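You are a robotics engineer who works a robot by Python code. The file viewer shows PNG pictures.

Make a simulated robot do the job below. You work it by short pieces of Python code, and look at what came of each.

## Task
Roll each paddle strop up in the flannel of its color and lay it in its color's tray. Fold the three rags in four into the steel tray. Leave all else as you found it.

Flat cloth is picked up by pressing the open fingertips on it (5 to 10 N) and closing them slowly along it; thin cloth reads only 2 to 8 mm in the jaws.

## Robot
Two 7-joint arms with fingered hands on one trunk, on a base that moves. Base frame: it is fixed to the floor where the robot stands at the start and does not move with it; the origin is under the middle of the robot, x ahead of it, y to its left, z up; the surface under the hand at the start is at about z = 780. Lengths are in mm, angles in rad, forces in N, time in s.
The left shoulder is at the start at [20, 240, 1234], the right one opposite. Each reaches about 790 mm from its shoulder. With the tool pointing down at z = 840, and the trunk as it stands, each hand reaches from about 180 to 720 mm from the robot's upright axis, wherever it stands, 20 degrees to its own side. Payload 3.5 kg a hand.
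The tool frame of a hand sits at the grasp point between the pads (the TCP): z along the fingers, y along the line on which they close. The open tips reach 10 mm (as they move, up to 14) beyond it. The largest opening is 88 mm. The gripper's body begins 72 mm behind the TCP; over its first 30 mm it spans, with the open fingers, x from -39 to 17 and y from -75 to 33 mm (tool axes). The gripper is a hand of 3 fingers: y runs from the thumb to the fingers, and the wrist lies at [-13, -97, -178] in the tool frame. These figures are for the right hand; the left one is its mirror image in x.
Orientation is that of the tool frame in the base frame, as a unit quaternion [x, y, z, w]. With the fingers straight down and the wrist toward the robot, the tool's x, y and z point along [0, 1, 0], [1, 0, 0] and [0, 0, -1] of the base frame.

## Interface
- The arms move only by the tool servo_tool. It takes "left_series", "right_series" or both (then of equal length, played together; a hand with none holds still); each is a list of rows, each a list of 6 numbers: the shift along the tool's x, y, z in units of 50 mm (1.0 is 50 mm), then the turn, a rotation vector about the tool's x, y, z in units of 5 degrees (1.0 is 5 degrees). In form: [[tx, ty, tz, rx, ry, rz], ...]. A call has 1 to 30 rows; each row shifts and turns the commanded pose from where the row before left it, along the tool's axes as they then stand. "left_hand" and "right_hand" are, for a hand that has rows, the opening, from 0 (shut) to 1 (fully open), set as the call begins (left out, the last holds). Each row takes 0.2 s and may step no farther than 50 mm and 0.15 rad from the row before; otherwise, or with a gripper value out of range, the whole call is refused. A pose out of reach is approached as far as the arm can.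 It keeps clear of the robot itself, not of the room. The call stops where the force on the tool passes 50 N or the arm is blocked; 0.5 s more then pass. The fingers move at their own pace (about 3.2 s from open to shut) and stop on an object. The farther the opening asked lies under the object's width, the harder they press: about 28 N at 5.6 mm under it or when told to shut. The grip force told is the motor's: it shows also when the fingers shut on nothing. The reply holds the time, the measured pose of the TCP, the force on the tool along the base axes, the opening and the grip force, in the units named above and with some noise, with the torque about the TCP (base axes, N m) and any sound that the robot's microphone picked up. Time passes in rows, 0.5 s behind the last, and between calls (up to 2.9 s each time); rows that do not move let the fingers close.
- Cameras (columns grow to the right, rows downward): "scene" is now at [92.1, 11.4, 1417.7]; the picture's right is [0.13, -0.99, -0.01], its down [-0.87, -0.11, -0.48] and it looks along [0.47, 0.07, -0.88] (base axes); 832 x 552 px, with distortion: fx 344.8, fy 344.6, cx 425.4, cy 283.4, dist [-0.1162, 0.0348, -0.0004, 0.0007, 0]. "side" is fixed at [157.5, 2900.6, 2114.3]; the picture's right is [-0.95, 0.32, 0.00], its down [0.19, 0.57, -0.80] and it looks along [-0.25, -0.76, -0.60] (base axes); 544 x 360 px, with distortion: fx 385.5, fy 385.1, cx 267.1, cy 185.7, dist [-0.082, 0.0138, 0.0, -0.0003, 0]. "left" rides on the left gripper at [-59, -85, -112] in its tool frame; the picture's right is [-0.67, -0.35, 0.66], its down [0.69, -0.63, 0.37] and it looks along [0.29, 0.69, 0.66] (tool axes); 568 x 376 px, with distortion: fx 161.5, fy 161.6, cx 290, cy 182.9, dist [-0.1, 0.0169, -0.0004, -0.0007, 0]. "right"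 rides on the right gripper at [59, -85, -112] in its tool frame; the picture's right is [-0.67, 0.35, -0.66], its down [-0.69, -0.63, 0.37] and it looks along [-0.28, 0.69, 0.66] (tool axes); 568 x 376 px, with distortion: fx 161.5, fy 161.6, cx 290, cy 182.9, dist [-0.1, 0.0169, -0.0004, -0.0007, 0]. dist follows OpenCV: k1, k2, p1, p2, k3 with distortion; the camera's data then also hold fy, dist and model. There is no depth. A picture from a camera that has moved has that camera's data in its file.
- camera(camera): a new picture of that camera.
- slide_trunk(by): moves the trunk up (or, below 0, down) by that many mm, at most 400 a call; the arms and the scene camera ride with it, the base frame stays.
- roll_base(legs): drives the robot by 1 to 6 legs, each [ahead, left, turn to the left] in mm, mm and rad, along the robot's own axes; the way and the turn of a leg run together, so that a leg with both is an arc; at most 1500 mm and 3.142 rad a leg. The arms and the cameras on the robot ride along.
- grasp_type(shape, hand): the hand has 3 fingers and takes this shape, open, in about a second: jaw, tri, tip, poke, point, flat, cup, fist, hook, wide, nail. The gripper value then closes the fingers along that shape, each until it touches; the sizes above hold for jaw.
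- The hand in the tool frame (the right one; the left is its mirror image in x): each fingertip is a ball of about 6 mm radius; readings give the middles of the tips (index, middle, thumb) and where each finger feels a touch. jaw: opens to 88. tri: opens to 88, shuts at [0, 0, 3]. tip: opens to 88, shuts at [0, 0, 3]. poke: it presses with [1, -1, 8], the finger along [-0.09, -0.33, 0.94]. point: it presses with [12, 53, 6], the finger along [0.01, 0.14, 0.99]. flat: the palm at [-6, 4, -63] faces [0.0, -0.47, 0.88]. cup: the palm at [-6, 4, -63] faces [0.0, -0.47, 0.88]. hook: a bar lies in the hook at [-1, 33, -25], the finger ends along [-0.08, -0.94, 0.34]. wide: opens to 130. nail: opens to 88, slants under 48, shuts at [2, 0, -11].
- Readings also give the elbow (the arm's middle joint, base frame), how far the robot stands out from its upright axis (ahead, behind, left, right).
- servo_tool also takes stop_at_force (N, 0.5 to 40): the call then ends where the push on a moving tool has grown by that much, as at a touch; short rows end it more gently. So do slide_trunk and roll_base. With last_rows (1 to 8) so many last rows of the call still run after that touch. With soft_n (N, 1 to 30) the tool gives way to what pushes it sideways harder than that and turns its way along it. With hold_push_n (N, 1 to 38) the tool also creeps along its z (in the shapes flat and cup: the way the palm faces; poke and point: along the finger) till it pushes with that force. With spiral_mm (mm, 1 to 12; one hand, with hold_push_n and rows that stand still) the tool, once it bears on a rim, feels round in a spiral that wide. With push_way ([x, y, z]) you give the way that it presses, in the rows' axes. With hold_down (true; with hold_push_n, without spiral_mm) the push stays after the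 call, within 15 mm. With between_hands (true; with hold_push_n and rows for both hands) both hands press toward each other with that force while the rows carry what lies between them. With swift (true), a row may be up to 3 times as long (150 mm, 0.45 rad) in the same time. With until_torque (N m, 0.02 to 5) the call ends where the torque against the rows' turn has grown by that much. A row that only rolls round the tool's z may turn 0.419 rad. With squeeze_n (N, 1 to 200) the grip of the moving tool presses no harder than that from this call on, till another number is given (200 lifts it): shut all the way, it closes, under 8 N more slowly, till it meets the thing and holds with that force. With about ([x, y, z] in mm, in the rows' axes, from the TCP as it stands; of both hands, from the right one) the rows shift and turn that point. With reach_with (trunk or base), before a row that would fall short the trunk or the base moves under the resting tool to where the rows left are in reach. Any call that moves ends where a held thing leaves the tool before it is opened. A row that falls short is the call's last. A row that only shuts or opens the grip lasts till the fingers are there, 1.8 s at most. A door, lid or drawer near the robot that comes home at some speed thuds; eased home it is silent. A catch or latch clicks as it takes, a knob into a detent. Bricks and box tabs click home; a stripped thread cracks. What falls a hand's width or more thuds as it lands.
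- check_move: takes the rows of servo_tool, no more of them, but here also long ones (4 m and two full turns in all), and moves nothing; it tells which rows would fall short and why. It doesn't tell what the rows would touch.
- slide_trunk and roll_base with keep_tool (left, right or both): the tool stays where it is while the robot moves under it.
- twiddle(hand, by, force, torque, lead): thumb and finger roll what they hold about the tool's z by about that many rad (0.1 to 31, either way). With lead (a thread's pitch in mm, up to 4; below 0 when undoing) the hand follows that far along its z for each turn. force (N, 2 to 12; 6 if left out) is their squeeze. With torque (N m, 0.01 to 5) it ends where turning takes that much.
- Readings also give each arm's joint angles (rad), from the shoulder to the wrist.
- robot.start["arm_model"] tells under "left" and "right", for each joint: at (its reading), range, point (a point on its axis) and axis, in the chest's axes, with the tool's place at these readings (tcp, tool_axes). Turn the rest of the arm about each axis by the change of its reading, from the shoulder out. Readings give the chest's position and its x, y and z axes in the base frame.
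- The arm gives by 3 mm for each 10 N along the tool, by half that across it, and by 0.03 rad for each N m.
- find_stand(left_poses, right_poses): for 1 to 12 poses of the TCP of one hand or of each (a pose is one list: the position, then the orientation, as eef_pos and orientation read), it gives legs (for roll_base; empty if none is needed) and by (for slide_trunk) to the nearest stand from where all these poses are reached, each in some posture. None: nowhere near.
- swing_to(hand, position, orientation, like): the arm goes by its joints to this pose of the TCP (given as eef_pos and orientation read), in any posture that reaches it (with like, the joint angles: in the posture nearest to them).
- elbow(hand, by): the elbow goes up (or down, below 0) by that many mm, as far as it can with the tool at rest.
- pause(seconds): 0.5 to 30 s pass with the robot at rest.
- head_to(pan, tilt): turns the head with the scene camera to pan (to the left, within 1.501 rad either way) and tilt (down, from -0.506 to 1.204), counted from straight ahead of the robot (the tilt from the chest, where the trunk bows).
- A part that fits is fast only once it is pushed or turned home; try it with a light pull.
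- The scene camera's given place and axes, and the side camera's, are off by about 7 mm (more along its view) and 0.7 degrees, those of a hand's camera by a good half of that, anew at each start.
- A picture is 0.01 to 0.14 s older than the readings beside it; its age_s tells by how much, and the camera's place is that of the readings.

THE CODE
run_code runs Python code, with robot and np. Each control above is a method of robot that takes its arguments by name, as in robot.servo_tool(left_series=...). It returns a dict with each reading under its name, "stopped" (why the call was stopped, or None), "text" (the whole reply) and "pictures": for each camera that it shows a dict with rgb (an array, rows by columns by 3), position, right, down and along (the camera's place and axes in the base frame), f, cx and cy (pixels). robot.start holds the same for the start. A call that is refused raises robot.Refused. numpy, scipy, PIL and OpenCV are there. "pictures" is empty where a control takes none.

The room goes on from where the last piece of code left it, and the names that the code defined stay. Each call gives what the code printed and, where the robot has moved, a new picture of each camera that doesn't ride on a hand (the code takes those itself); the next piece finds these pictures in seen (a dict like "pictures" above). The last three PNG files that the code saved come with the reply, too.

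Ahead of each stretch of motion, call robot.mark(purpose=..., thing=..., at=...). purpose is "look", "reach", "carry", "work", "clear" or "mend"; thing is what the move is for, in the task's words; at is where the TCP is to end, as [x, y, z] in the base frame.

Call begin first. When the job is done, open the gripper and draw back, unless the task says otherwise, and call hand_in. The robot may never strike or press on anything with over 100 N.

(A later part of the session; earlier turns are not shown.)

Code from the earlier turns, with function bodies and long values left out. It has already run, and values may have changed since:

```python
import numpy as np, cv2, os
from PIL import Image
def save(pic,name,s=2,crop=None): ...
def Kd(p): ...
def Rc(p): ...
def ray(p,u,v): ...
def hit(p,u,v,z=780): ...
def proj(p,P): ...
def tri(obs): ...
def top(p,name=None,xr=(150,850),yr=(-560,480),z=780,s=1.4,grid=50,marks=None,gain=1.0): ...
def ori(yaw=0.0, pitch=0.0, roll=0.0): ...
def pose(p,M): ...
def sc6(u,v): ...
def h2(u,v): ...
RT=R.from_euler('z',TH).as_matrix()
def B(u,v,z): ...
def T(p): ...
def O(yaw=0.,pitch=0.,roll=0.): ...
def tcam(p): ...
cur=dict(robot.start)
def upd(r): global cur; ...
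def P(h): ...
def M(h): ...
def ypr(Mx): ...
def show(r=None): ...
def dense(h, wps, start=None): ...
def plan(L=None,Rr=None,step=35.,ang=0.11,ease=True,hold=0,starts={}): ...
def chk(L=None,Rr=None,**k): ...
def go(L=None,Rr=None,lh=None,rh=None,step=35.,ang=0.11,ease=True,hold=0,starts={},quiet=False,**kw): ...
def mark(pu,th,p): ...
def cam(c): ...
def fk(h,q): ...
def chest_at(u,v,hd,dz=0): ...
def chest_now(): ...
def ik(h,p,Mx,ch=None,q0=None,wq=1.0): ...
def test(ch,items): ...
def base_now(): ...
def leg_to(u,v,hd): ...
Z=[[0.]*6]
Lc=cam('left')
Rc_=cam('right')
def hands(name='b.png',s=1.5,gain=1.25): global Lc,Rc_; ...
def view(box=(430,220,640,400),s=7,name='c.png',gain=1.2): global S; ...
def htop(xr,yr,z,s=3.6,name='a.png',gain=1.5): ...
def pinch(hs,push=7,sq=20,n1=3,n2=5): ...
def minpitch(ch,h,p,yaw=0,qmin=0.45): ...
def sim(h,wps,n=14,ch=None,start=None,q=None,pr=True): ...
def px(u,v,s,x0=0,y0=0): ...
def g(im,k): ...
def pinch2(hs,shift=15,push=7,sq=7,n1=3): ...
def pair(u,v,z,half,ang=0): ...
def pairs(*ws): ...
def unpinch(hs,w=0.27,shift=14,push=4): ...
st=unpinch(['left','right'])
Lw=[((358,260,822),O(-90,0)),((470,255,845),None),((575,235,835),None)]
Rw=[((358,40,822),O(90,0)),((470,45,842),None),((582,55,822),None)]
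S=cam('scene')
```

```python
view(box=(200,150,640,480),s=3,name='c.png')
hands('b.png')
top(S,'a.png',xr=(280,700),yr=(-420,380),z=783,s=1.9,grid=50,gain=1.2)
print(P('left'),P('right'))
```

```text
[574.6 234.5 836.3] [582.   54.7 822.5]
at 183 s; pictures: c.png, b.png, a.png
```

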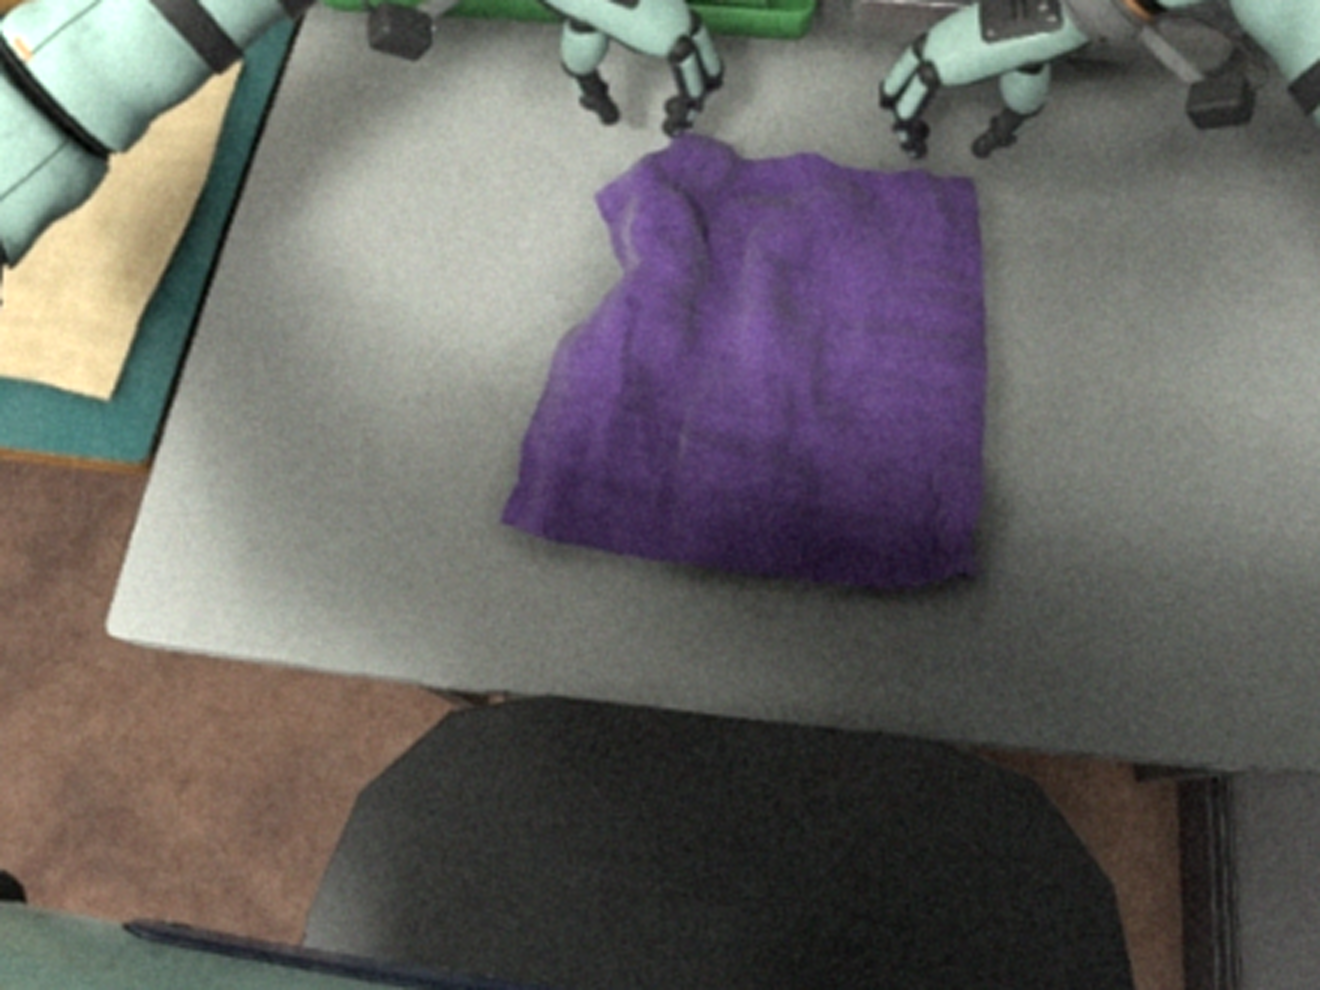

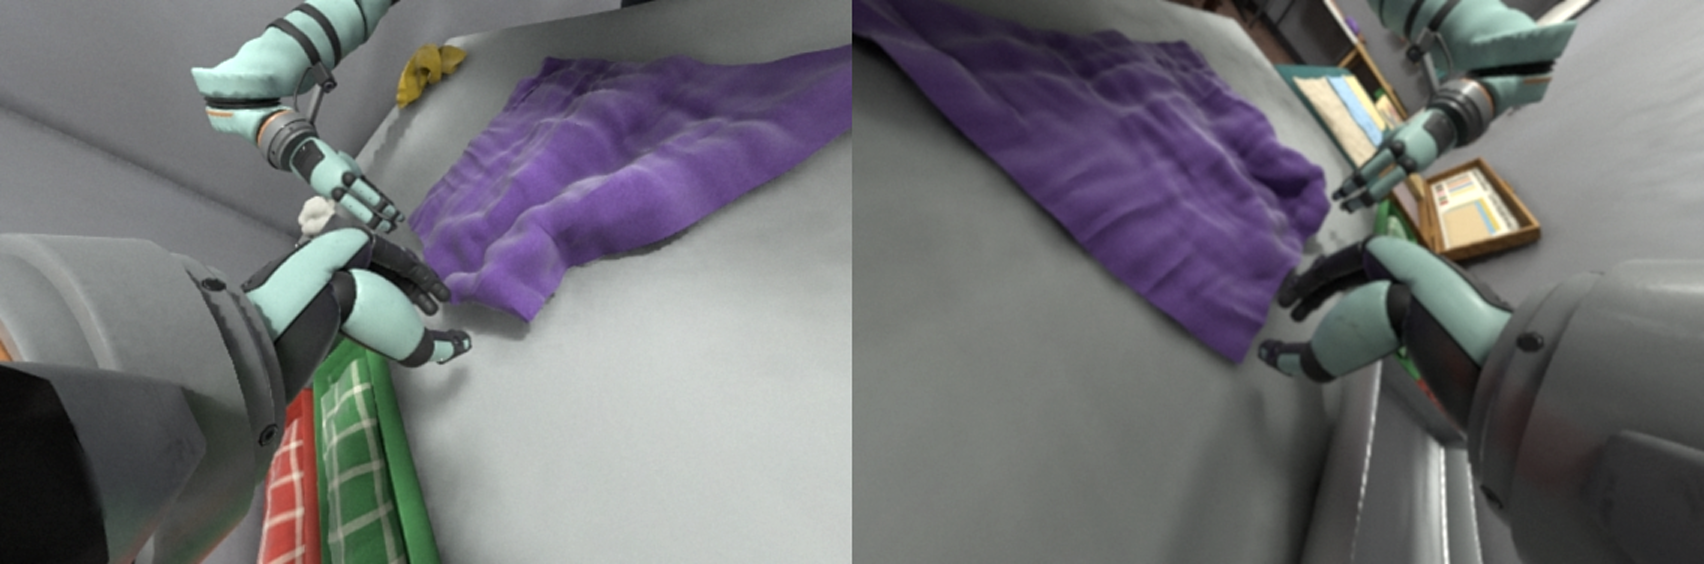

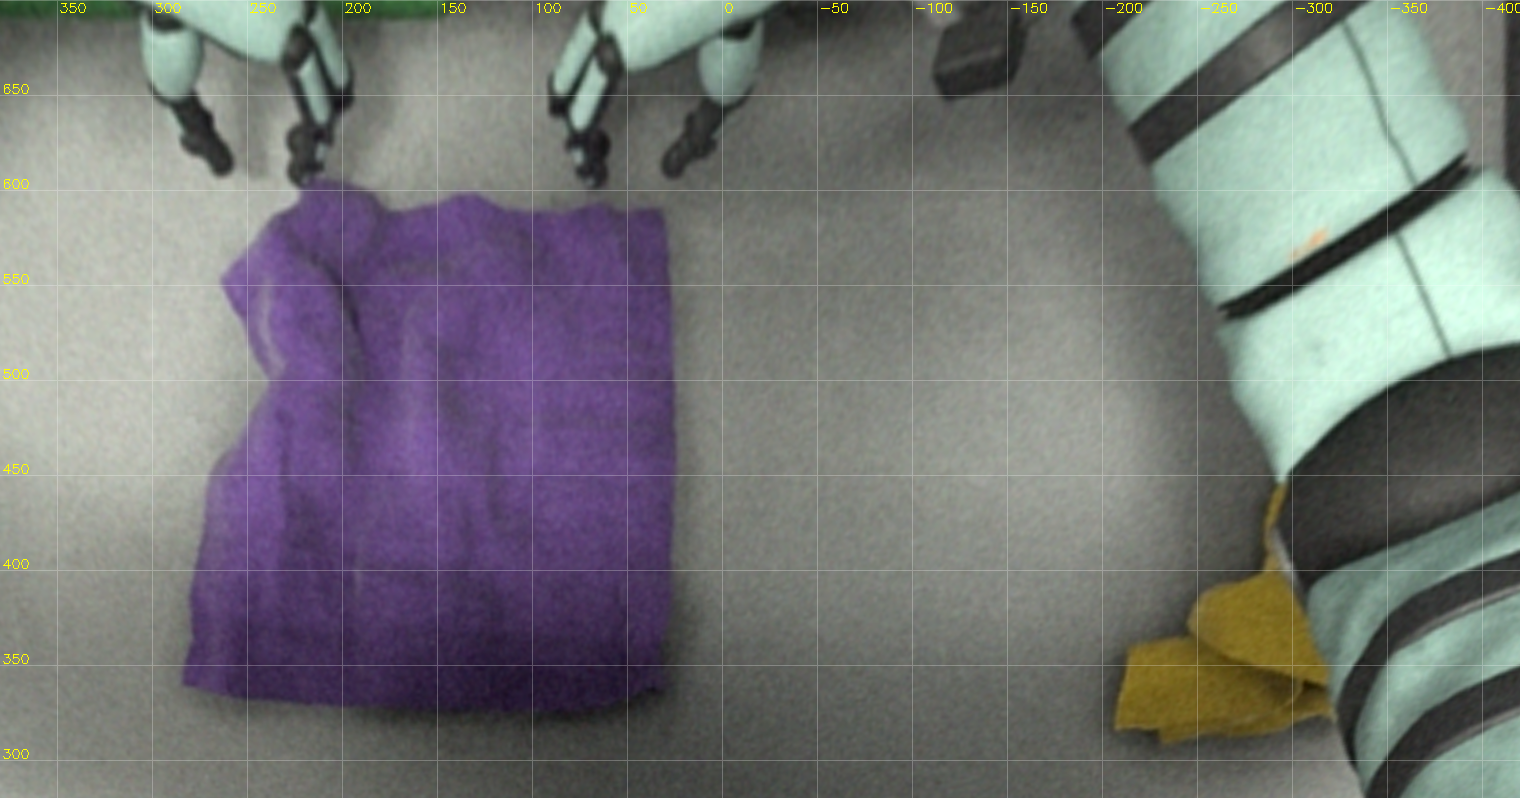

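```python
sD=(200+597/3,150+196/3);lD=(529/1.5,320/1.5)
print(tri([(S,*sD),(Lc,*lD)]))
print(hit(Lc,*lD,783),hit(S,*sD,783))
sC=(200+974/3,150+178/3);rC=((1243-852)/1.5,364/1.5)
print(tri([(S,*sC),(Rc_,*rC)]),hit(Rc_,*rC,782),hit(S,*sC,782))
htop((480,640),(0,320),783,s=4)
```

```text
(array([536.4, 257. , 806.2]), [0.4734066527820406, 0.47340665278198785])
[540.2 246.7 783. ] [551.5 261.7 783. ]
(array([588.6,  31.4, 787.1]), [1.8011086394168772, 1.801108639416838]) [592.8  34.6 782. ] [590.3  29.8 782. ]
at 183 s; pictures: a.png
```

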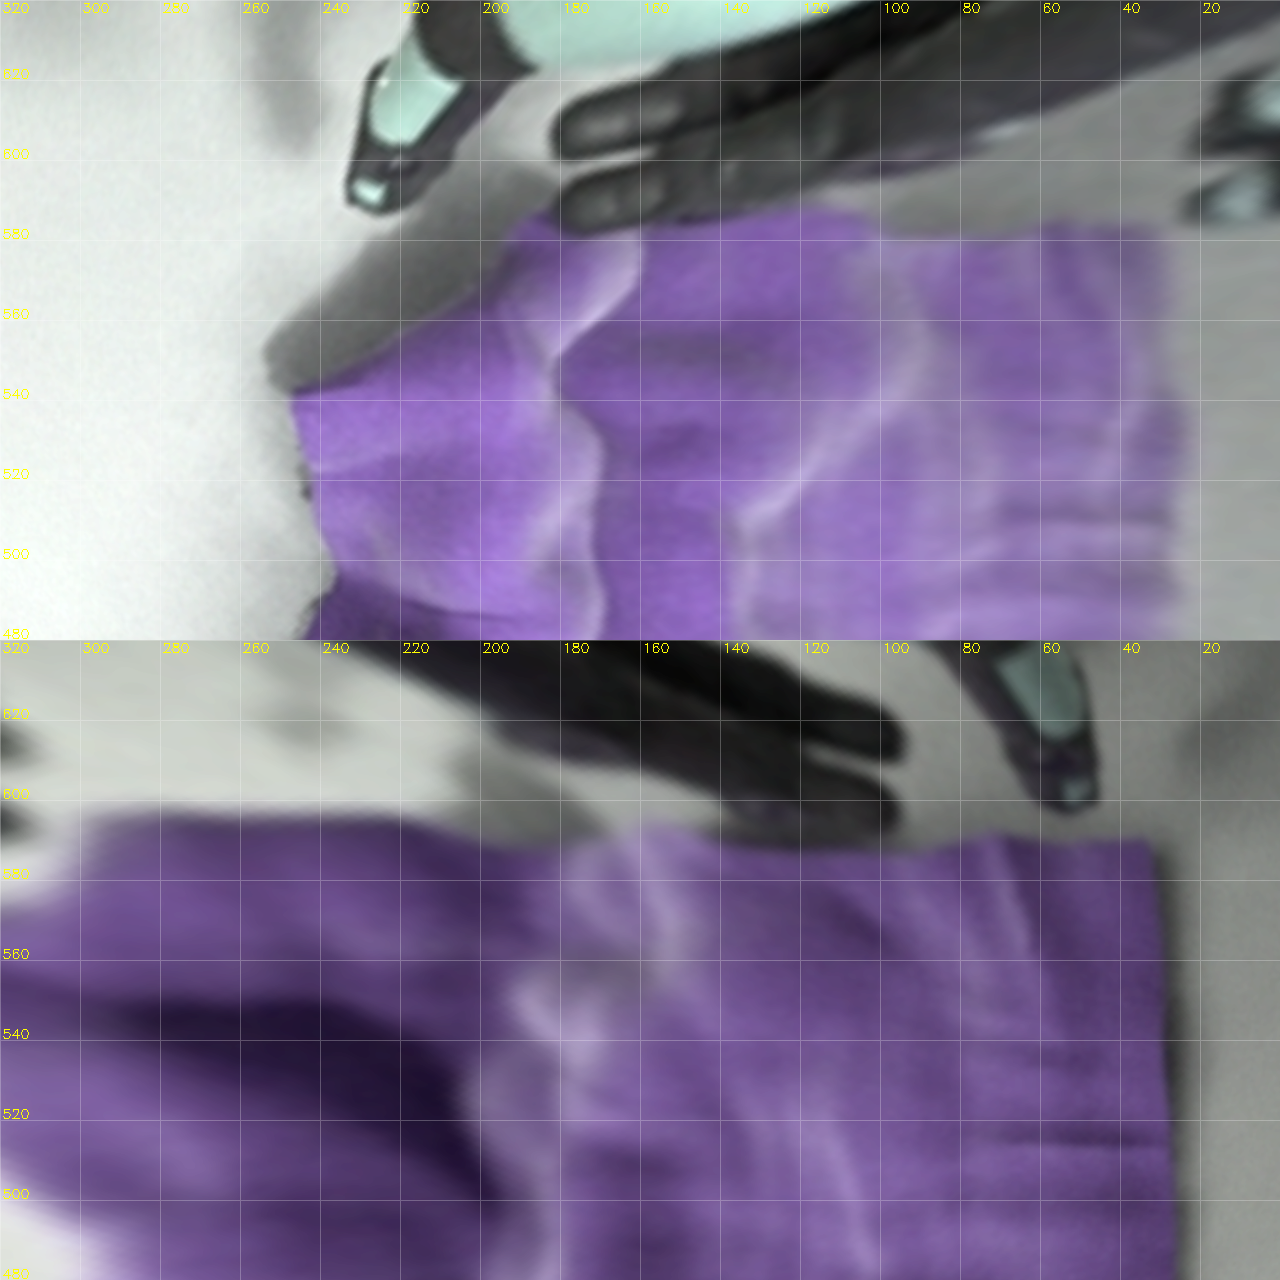

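```python
mark('reach','purple rag',(546,232,793))
r=go([((556,234,830),O(-65,0)),((546,232,812),O(-52,0))],[((580,55,812),None),((578,55.5,800),O(90,0))],step=20)
hands('b.png');view(box=(360,160,560,280),s=6,name='c.png')
```

```text
L p [547.1 232.9 811.3] ypr [-52.    0.1  -0. ] F [ 0.4 -0.3  0.8] w 23.0 gf 0.0 elb [314. 537. 952.] q [0.749, 0.684, -0.705, 1.833, 1.25, -1.325, 0.433]
R p [578.5  55.2 800. ] ypr [90.3 -0.3  0.3] F [ 0.3 -2.5  2.6] w 25.3 gf 0.0 elb [ 342. -185.  960.] q [0.894, 0.517, -0.581, 1.335, 1.826, -1.614, -0.511]
t 185.7 base [ 53.2 152.2] -1.0 trunk [-218.0, 236.0]
at 186 s; pictures: scene, side, b.png, c.png
```

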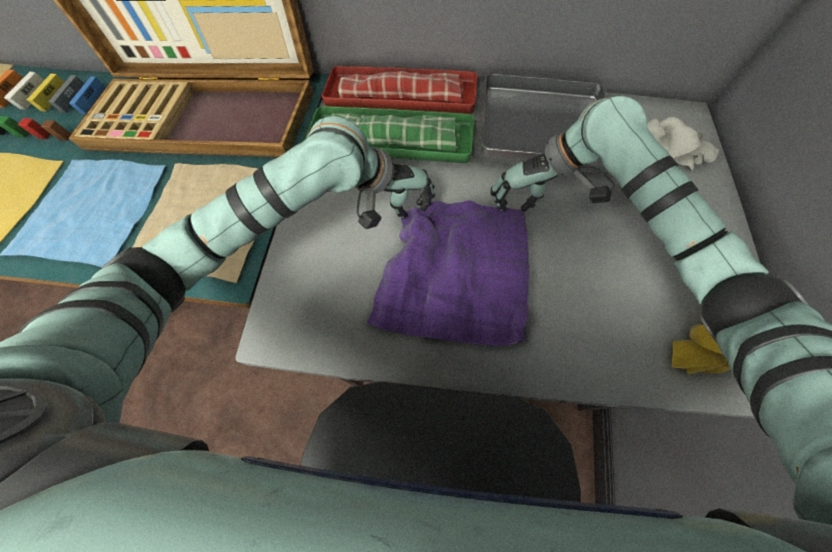

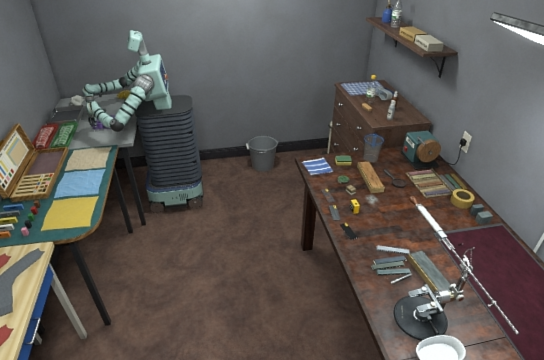

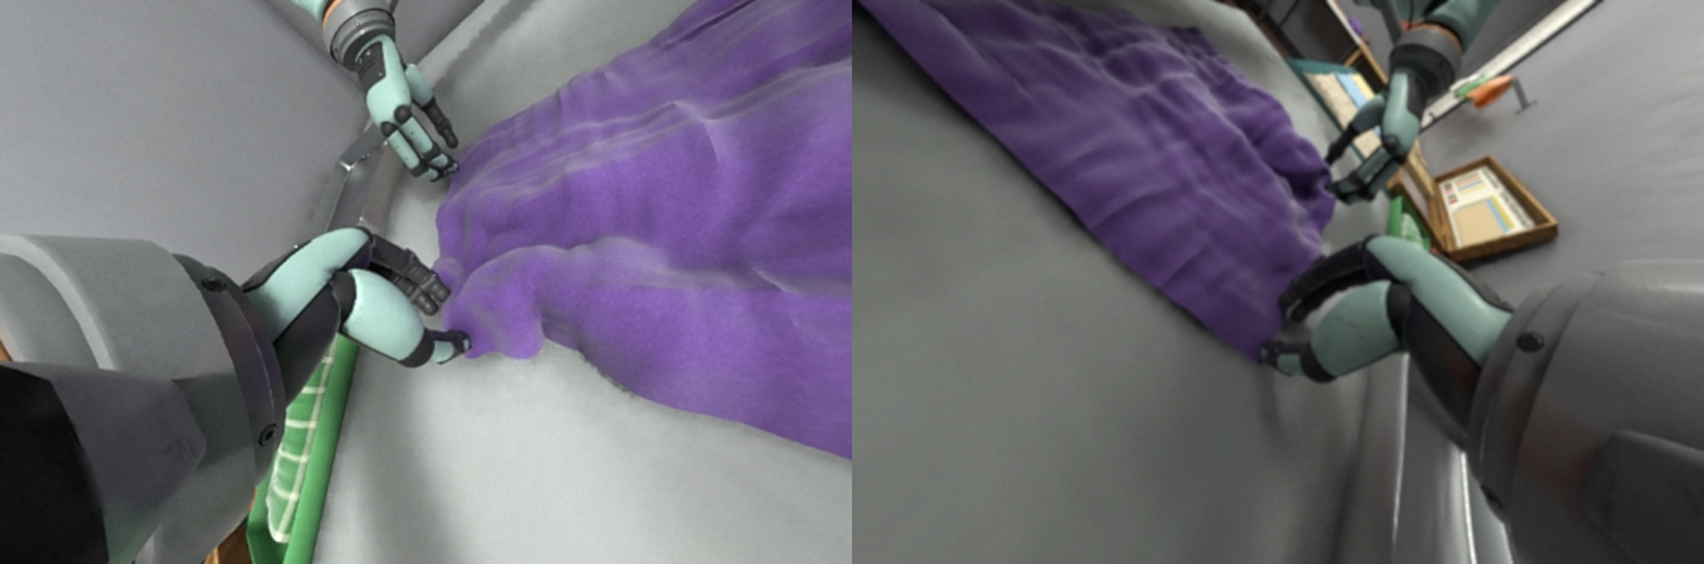

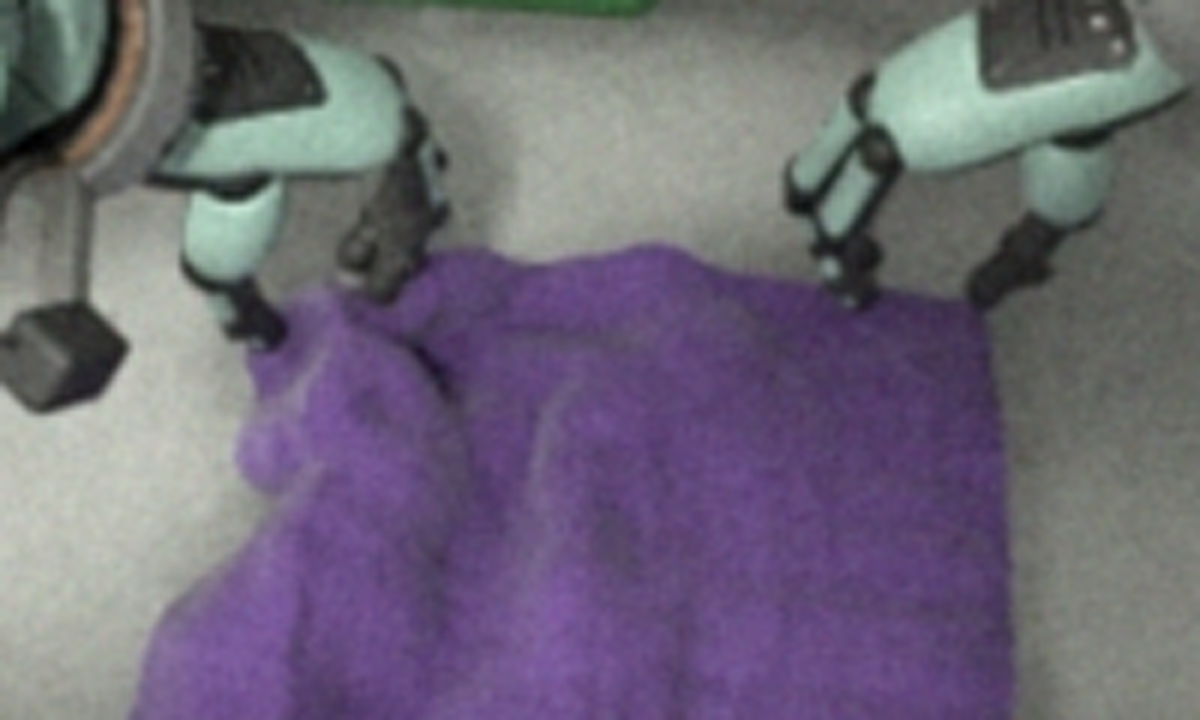

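```python
a=cv2.resize(g(Lc['rgb'],1.3)[150:280,260:420],None,fx=6,fy=6,interpolation=cv2.INTER_CUBIC)
b=cv2.resize(g(Rc_['rgb'],1.8)[150:280,180:340],None,fx=6,fy=6,interpolation=cv2.INTER_CUBIC)
Image.fromarray(np.hstack([a,b])).save('a.png')
```

```text
at 186 s; pictures: a.png
```

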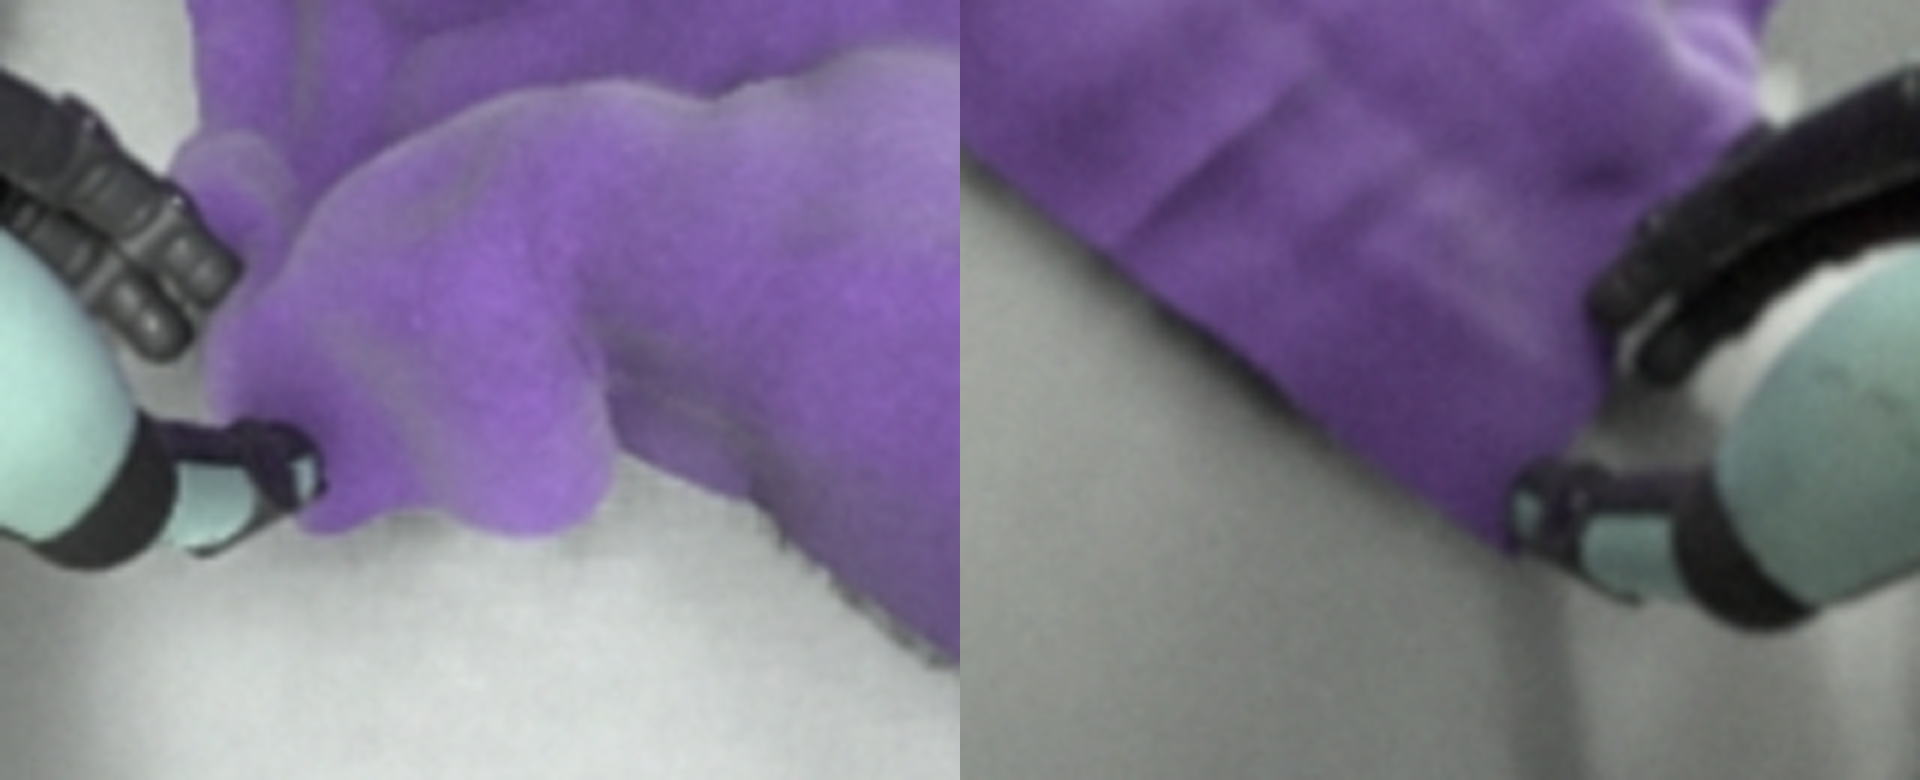

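```python
r=go([((544,230,793),None)],[((577,56,793),None)],step=12,quiet=True)
mark('work','purple rag',(555,220,790))
st=pinch2(['left','right'],shift=-14,push=7,sq=7) if False else None
hands('b.png')
a=cv2.resize(g(Lc['rgb'],1.3)[150:280,260:420],None,fx=6,fy=6,interpolation=cv2.INTER_CUBIC)
b=cv2.resize(g(Rc_['rgb'],1.8)[150:280,180:340],None,fx=6,fy=6,interpolation=cv2.INTER_CUBIC)
Image.fromarray(np.hstack([a,b])).save('a.png');show(r)
```

```text
L p [544.2 229.7 792.6] ypr [-52.    0.1  -0. ] F [-0.6  1.1  1.8] w 23.0 gf 0.1 elb [307. 533. 943.] q [0.723, 0.661, -0.721, 1.806, 1.203, -1.285, 0.407]
R p [576.7  56.  793.2] ypr [90.3 -0.3  0.3] F [-1.1 -1.7  1.7] w 25.3 gf 0.0 elb [ 339. -185.  957.] q [0.883, 0.51, -0.583, 1.33, 1.813, -1.602, -0.525]
t 186.7 base [ 53.2 152.2] -1.0 trunk [-218.0, 236.0]
at 187 s; pictures: scene, side, b.png, a.png
```

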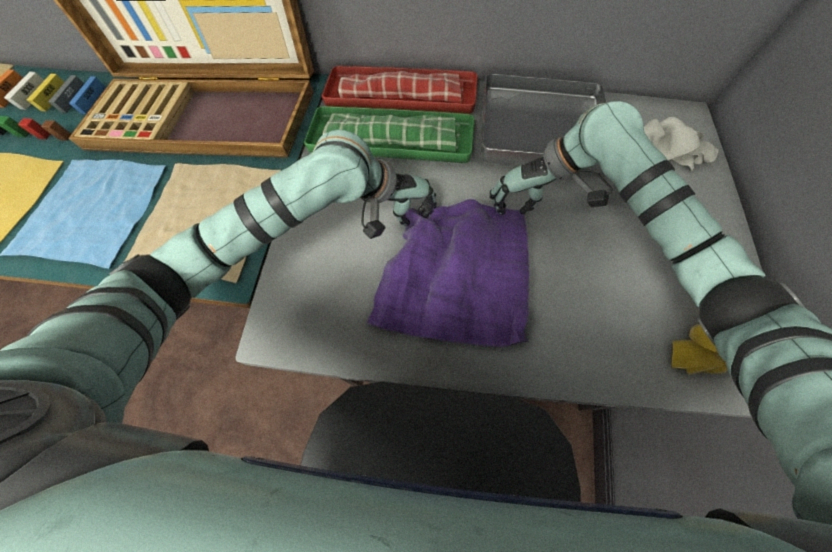

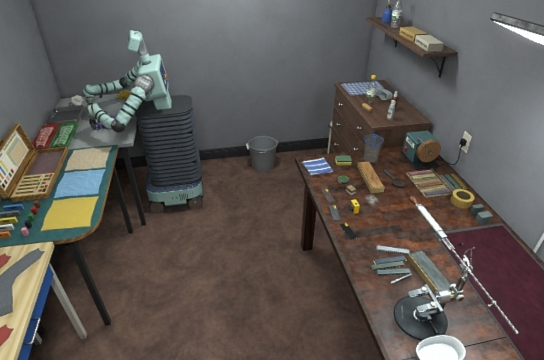

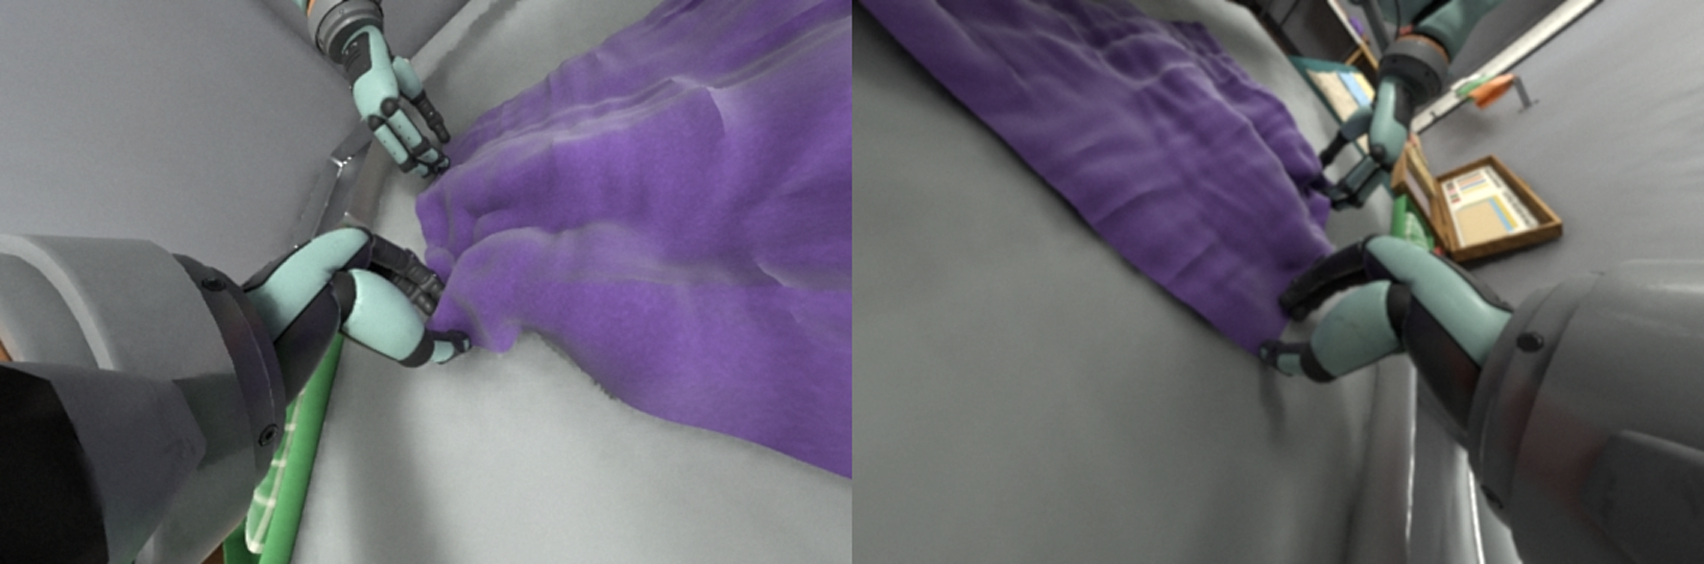

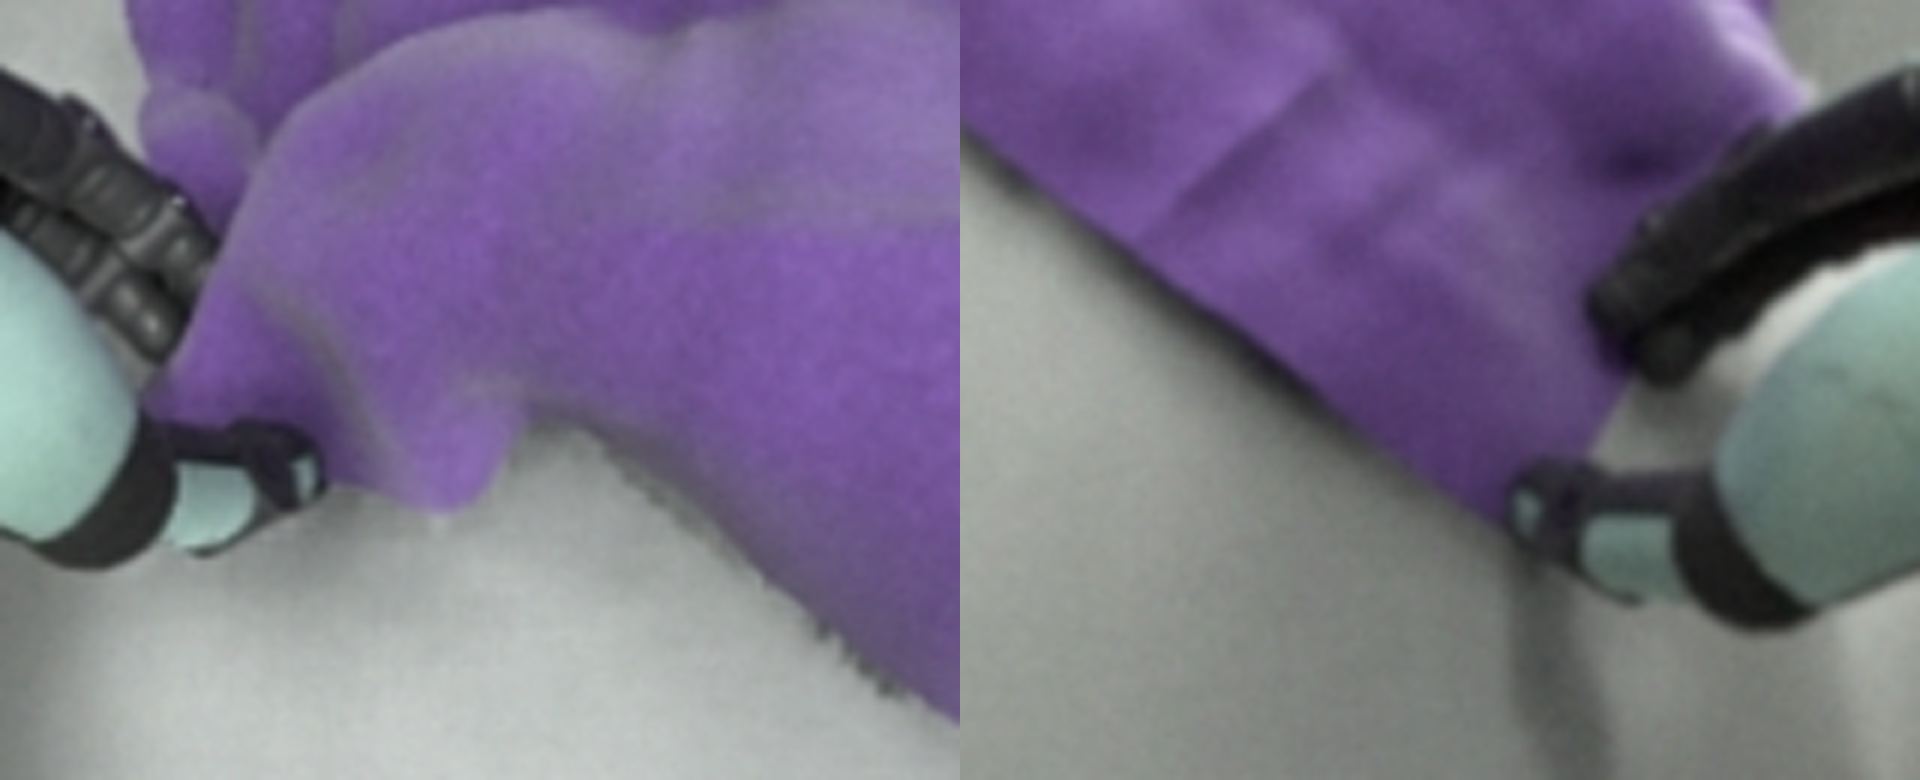

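```python
print(cur['right_fingertips'],cur['left_fingertips'])
tips=[T(np.array(x)) for x in (cur['right_fingertips'].values() if isinstance(cur['right_fingertips'],dict) else cur['right_fingertips'])]
print(tips)
tp=[P('right')+RT.T@M('right')@np.array(x) for x in (cur['right_fingertips'].values() if isinstance(cur['right_fingertips'],dict) else cur['right_fingertips'])]
print(tp)
top(Rc_,'a.png',xr=(520,620),yr=(0,130),z=782,s=8,grid=10,gain=2,marks=tp);
```

```text
[[5.7, 18.2, 2.9], [-9.3, 16.9, 2.8], [0.4, -19.3, 1.6]] [[-5.3, 17.9, 2.2], [8.7, 18.2, 3.9], [0.2, -18.1, 3.3]]
[array([ 3.2, 18.8,  2.9]), array([-11.5,  15.5,   2.8]), array([  2.9, -19.1,   1.6])]
[array([570.9,  74.1, 790.3]), array([585.9,  72.9, 790.3]), array([576.3,  36.7, 791.7])]
at 187 s; pictures: a.png
```

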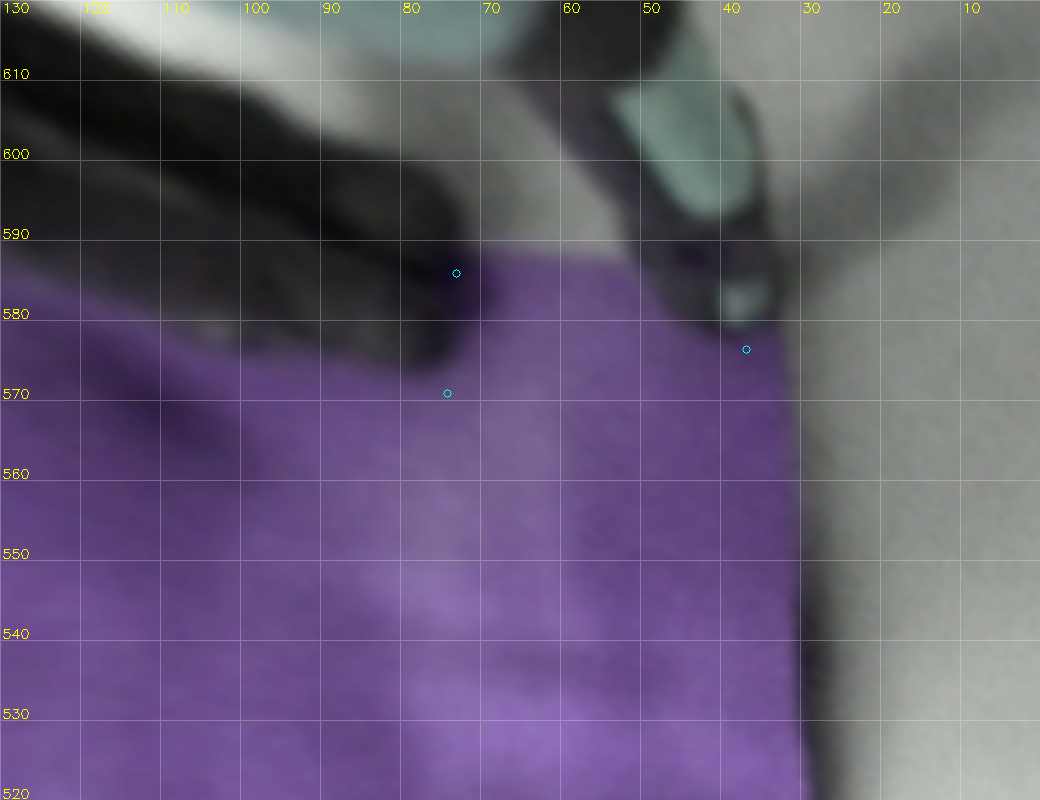

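```python
st=pinch2(['left','right'],shift=13,push=7,sq=7.5)
mark('work','purple rag',(555,255,850))
Lw=[((552,226,806),O(-62,0)),pair(560,160,850,92)[0]];Rw=[((574,68,806),O(90,0)),pair(560,160,850,92)[1]]
r=go(Lw,Rw,step=20,starts=st)
hands('b.png');view(box=(330,140,590,360),s=4.5,name='c.png')
```

```text
pressed [(array([543.5, 229.4, 791.1]), 4.7, 23.4), (array([576.6,  55.9, 791. ]), 3.2, 25.6)] None
shut [(array([550.8, 219.7, 791.8]), 6.4, 0.0, 7.6, [[-6.5, 2.4, 4.3], [9.0, 3.5, 4.2], [-0.1, -8.6, 3.9]]), (array([575.9,  68.8, 790.5]), 5.3, 0.0, 7.4, [[6.5, 0.9, 3.3], [-8.9, -1.7, 2.1], [-1.5, -9.3, 2.8]])] None
L p [561.  251.4 849.4] ypr [-89.9   0.4   0.1] F [-0.2 -1.9  0. ] w 0.0 gf 7.7 elb [352. 535. 999.] q [0.942, 0.735, -0.707, 1.569, 1.943, -1.496, -0.375]
R p [560.5  67.7 850.4] ypr [89.8  0.2 -0.1] F [-2.1 -1.2 -1.9] w 0.0 gf 8.0 elb [ 346. -202.  975.] q [0.922, 0.586, -0.599, 1.527, 1.876, -1.644, -0.323]
t 191.8 base [ 53.2 152.2] -1.0 trunk [-218.0, 236.0]
at 192 s; pictures: scene, side, b.png, c.png
```

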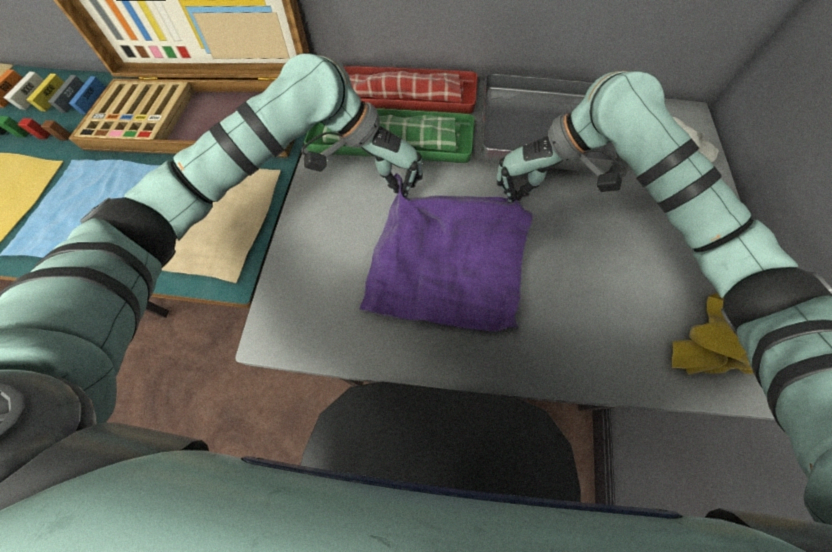

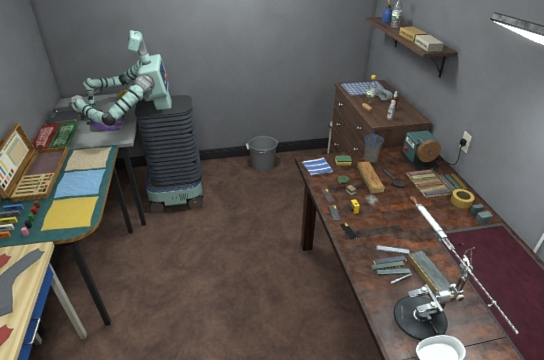

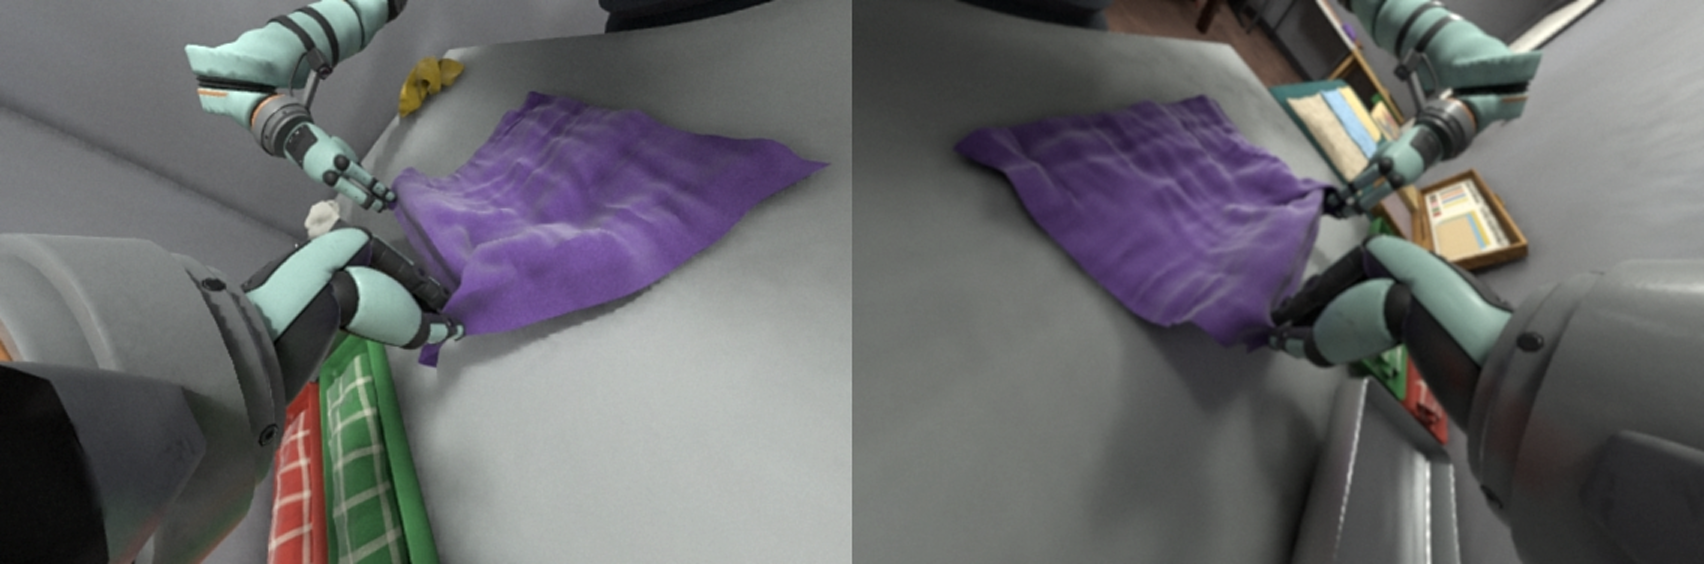

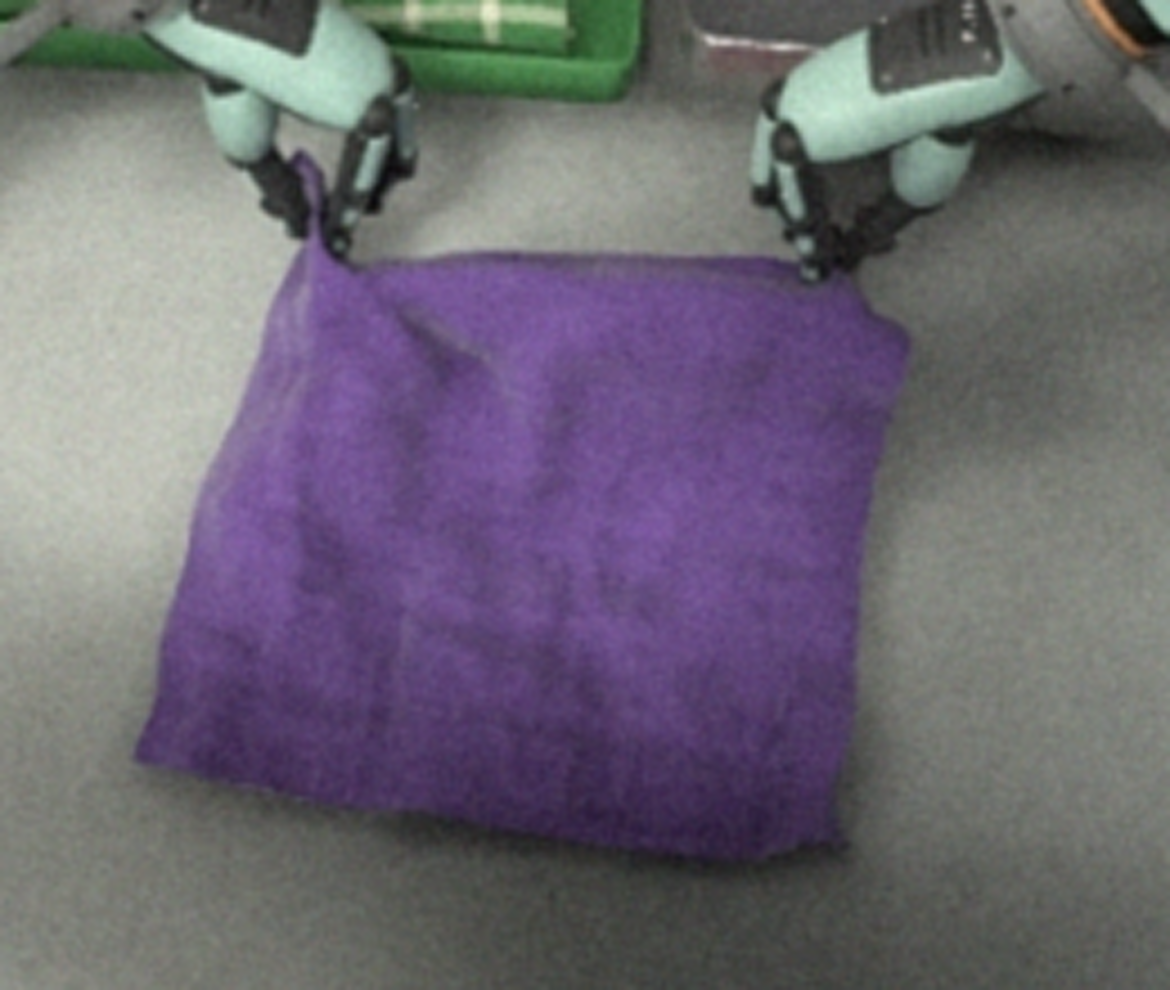

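```python
Lw,Rw=pairs((555,160,950,93),(575,160,1045,93),(575,160,1066,93))
print(chk(Lw,Rw))
Lw2,Rw2=pairs((555,160,950,93),(578,160,1050,93),(570,160,1062,93),(535,160,1025,93),(470,160,968,93),(408,160,912,93))
print(chk(Lw2,Rw2))
```

```text
every row is in reach
left fingertips at the last pose, as now bent (base frame): [[595.0, 171.0, 1062.0], [611.0, 169.0, 1062.0], [604.0, 183.0, 1062.0]]
right fingertips at the last pose, as now bent (base frame): [[573.0, -9.0, 1063.0], [587.0, -13.0, 1064.0], [579.0, -20.0, 1063.0]]
every row is in reach
left fingertips at the last pose, as now bent (base frame): [[430.0, 194.0, 908.0], [446.0, 192.0, 908.0], [438.0, 206.0, 908.0]]
right fingertips at the last pose, as now bent (base frame): [[407.0, 14.0, 908.0], [422.0, 9.0, 909.0], [414.0, 3.0, 908.0]]
at 192 s; pictures: scene, side
```

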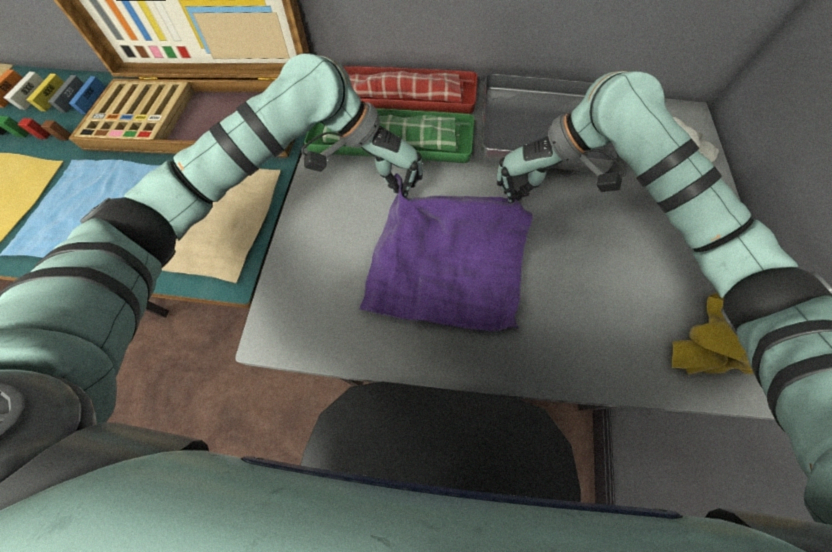

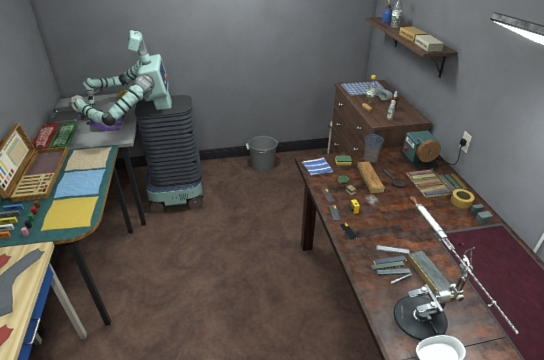

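```python
mark('work','purple rag',(575,253,1064))
Lw,Rw=pairs((555,160,950,93),(575,160,1064,93))
r=go(Lw,Rw,step=32)
hands('b.png')
```

```text
L p [ 575.   252.  1063.8] ypr [-90.2  -0.4   0.1] F [ 0.  -1.6  0.6] w 0.0 gf 7.7 elb [ 397.  535. 1132.] q [1.396, 0.887, -0.717, 1.539, 2.384, -1.77, -0.068]
R p [ 575.4   66.1 1063.9] ypr [89.8  0.1  0. ] F [-2.6 -0.5 -2.1] w 0.0 gf 7.1 elb [ 399. -208. 1112.] q [1.372, 0.75, -0.611, 1.496, 2.325, -1.883, 0.009]
t 194.1 base [ 53.2 152.2] -1.0 trunk [-218.0, 236.0]
at 195 s; pictures: scene, side, b.png
```

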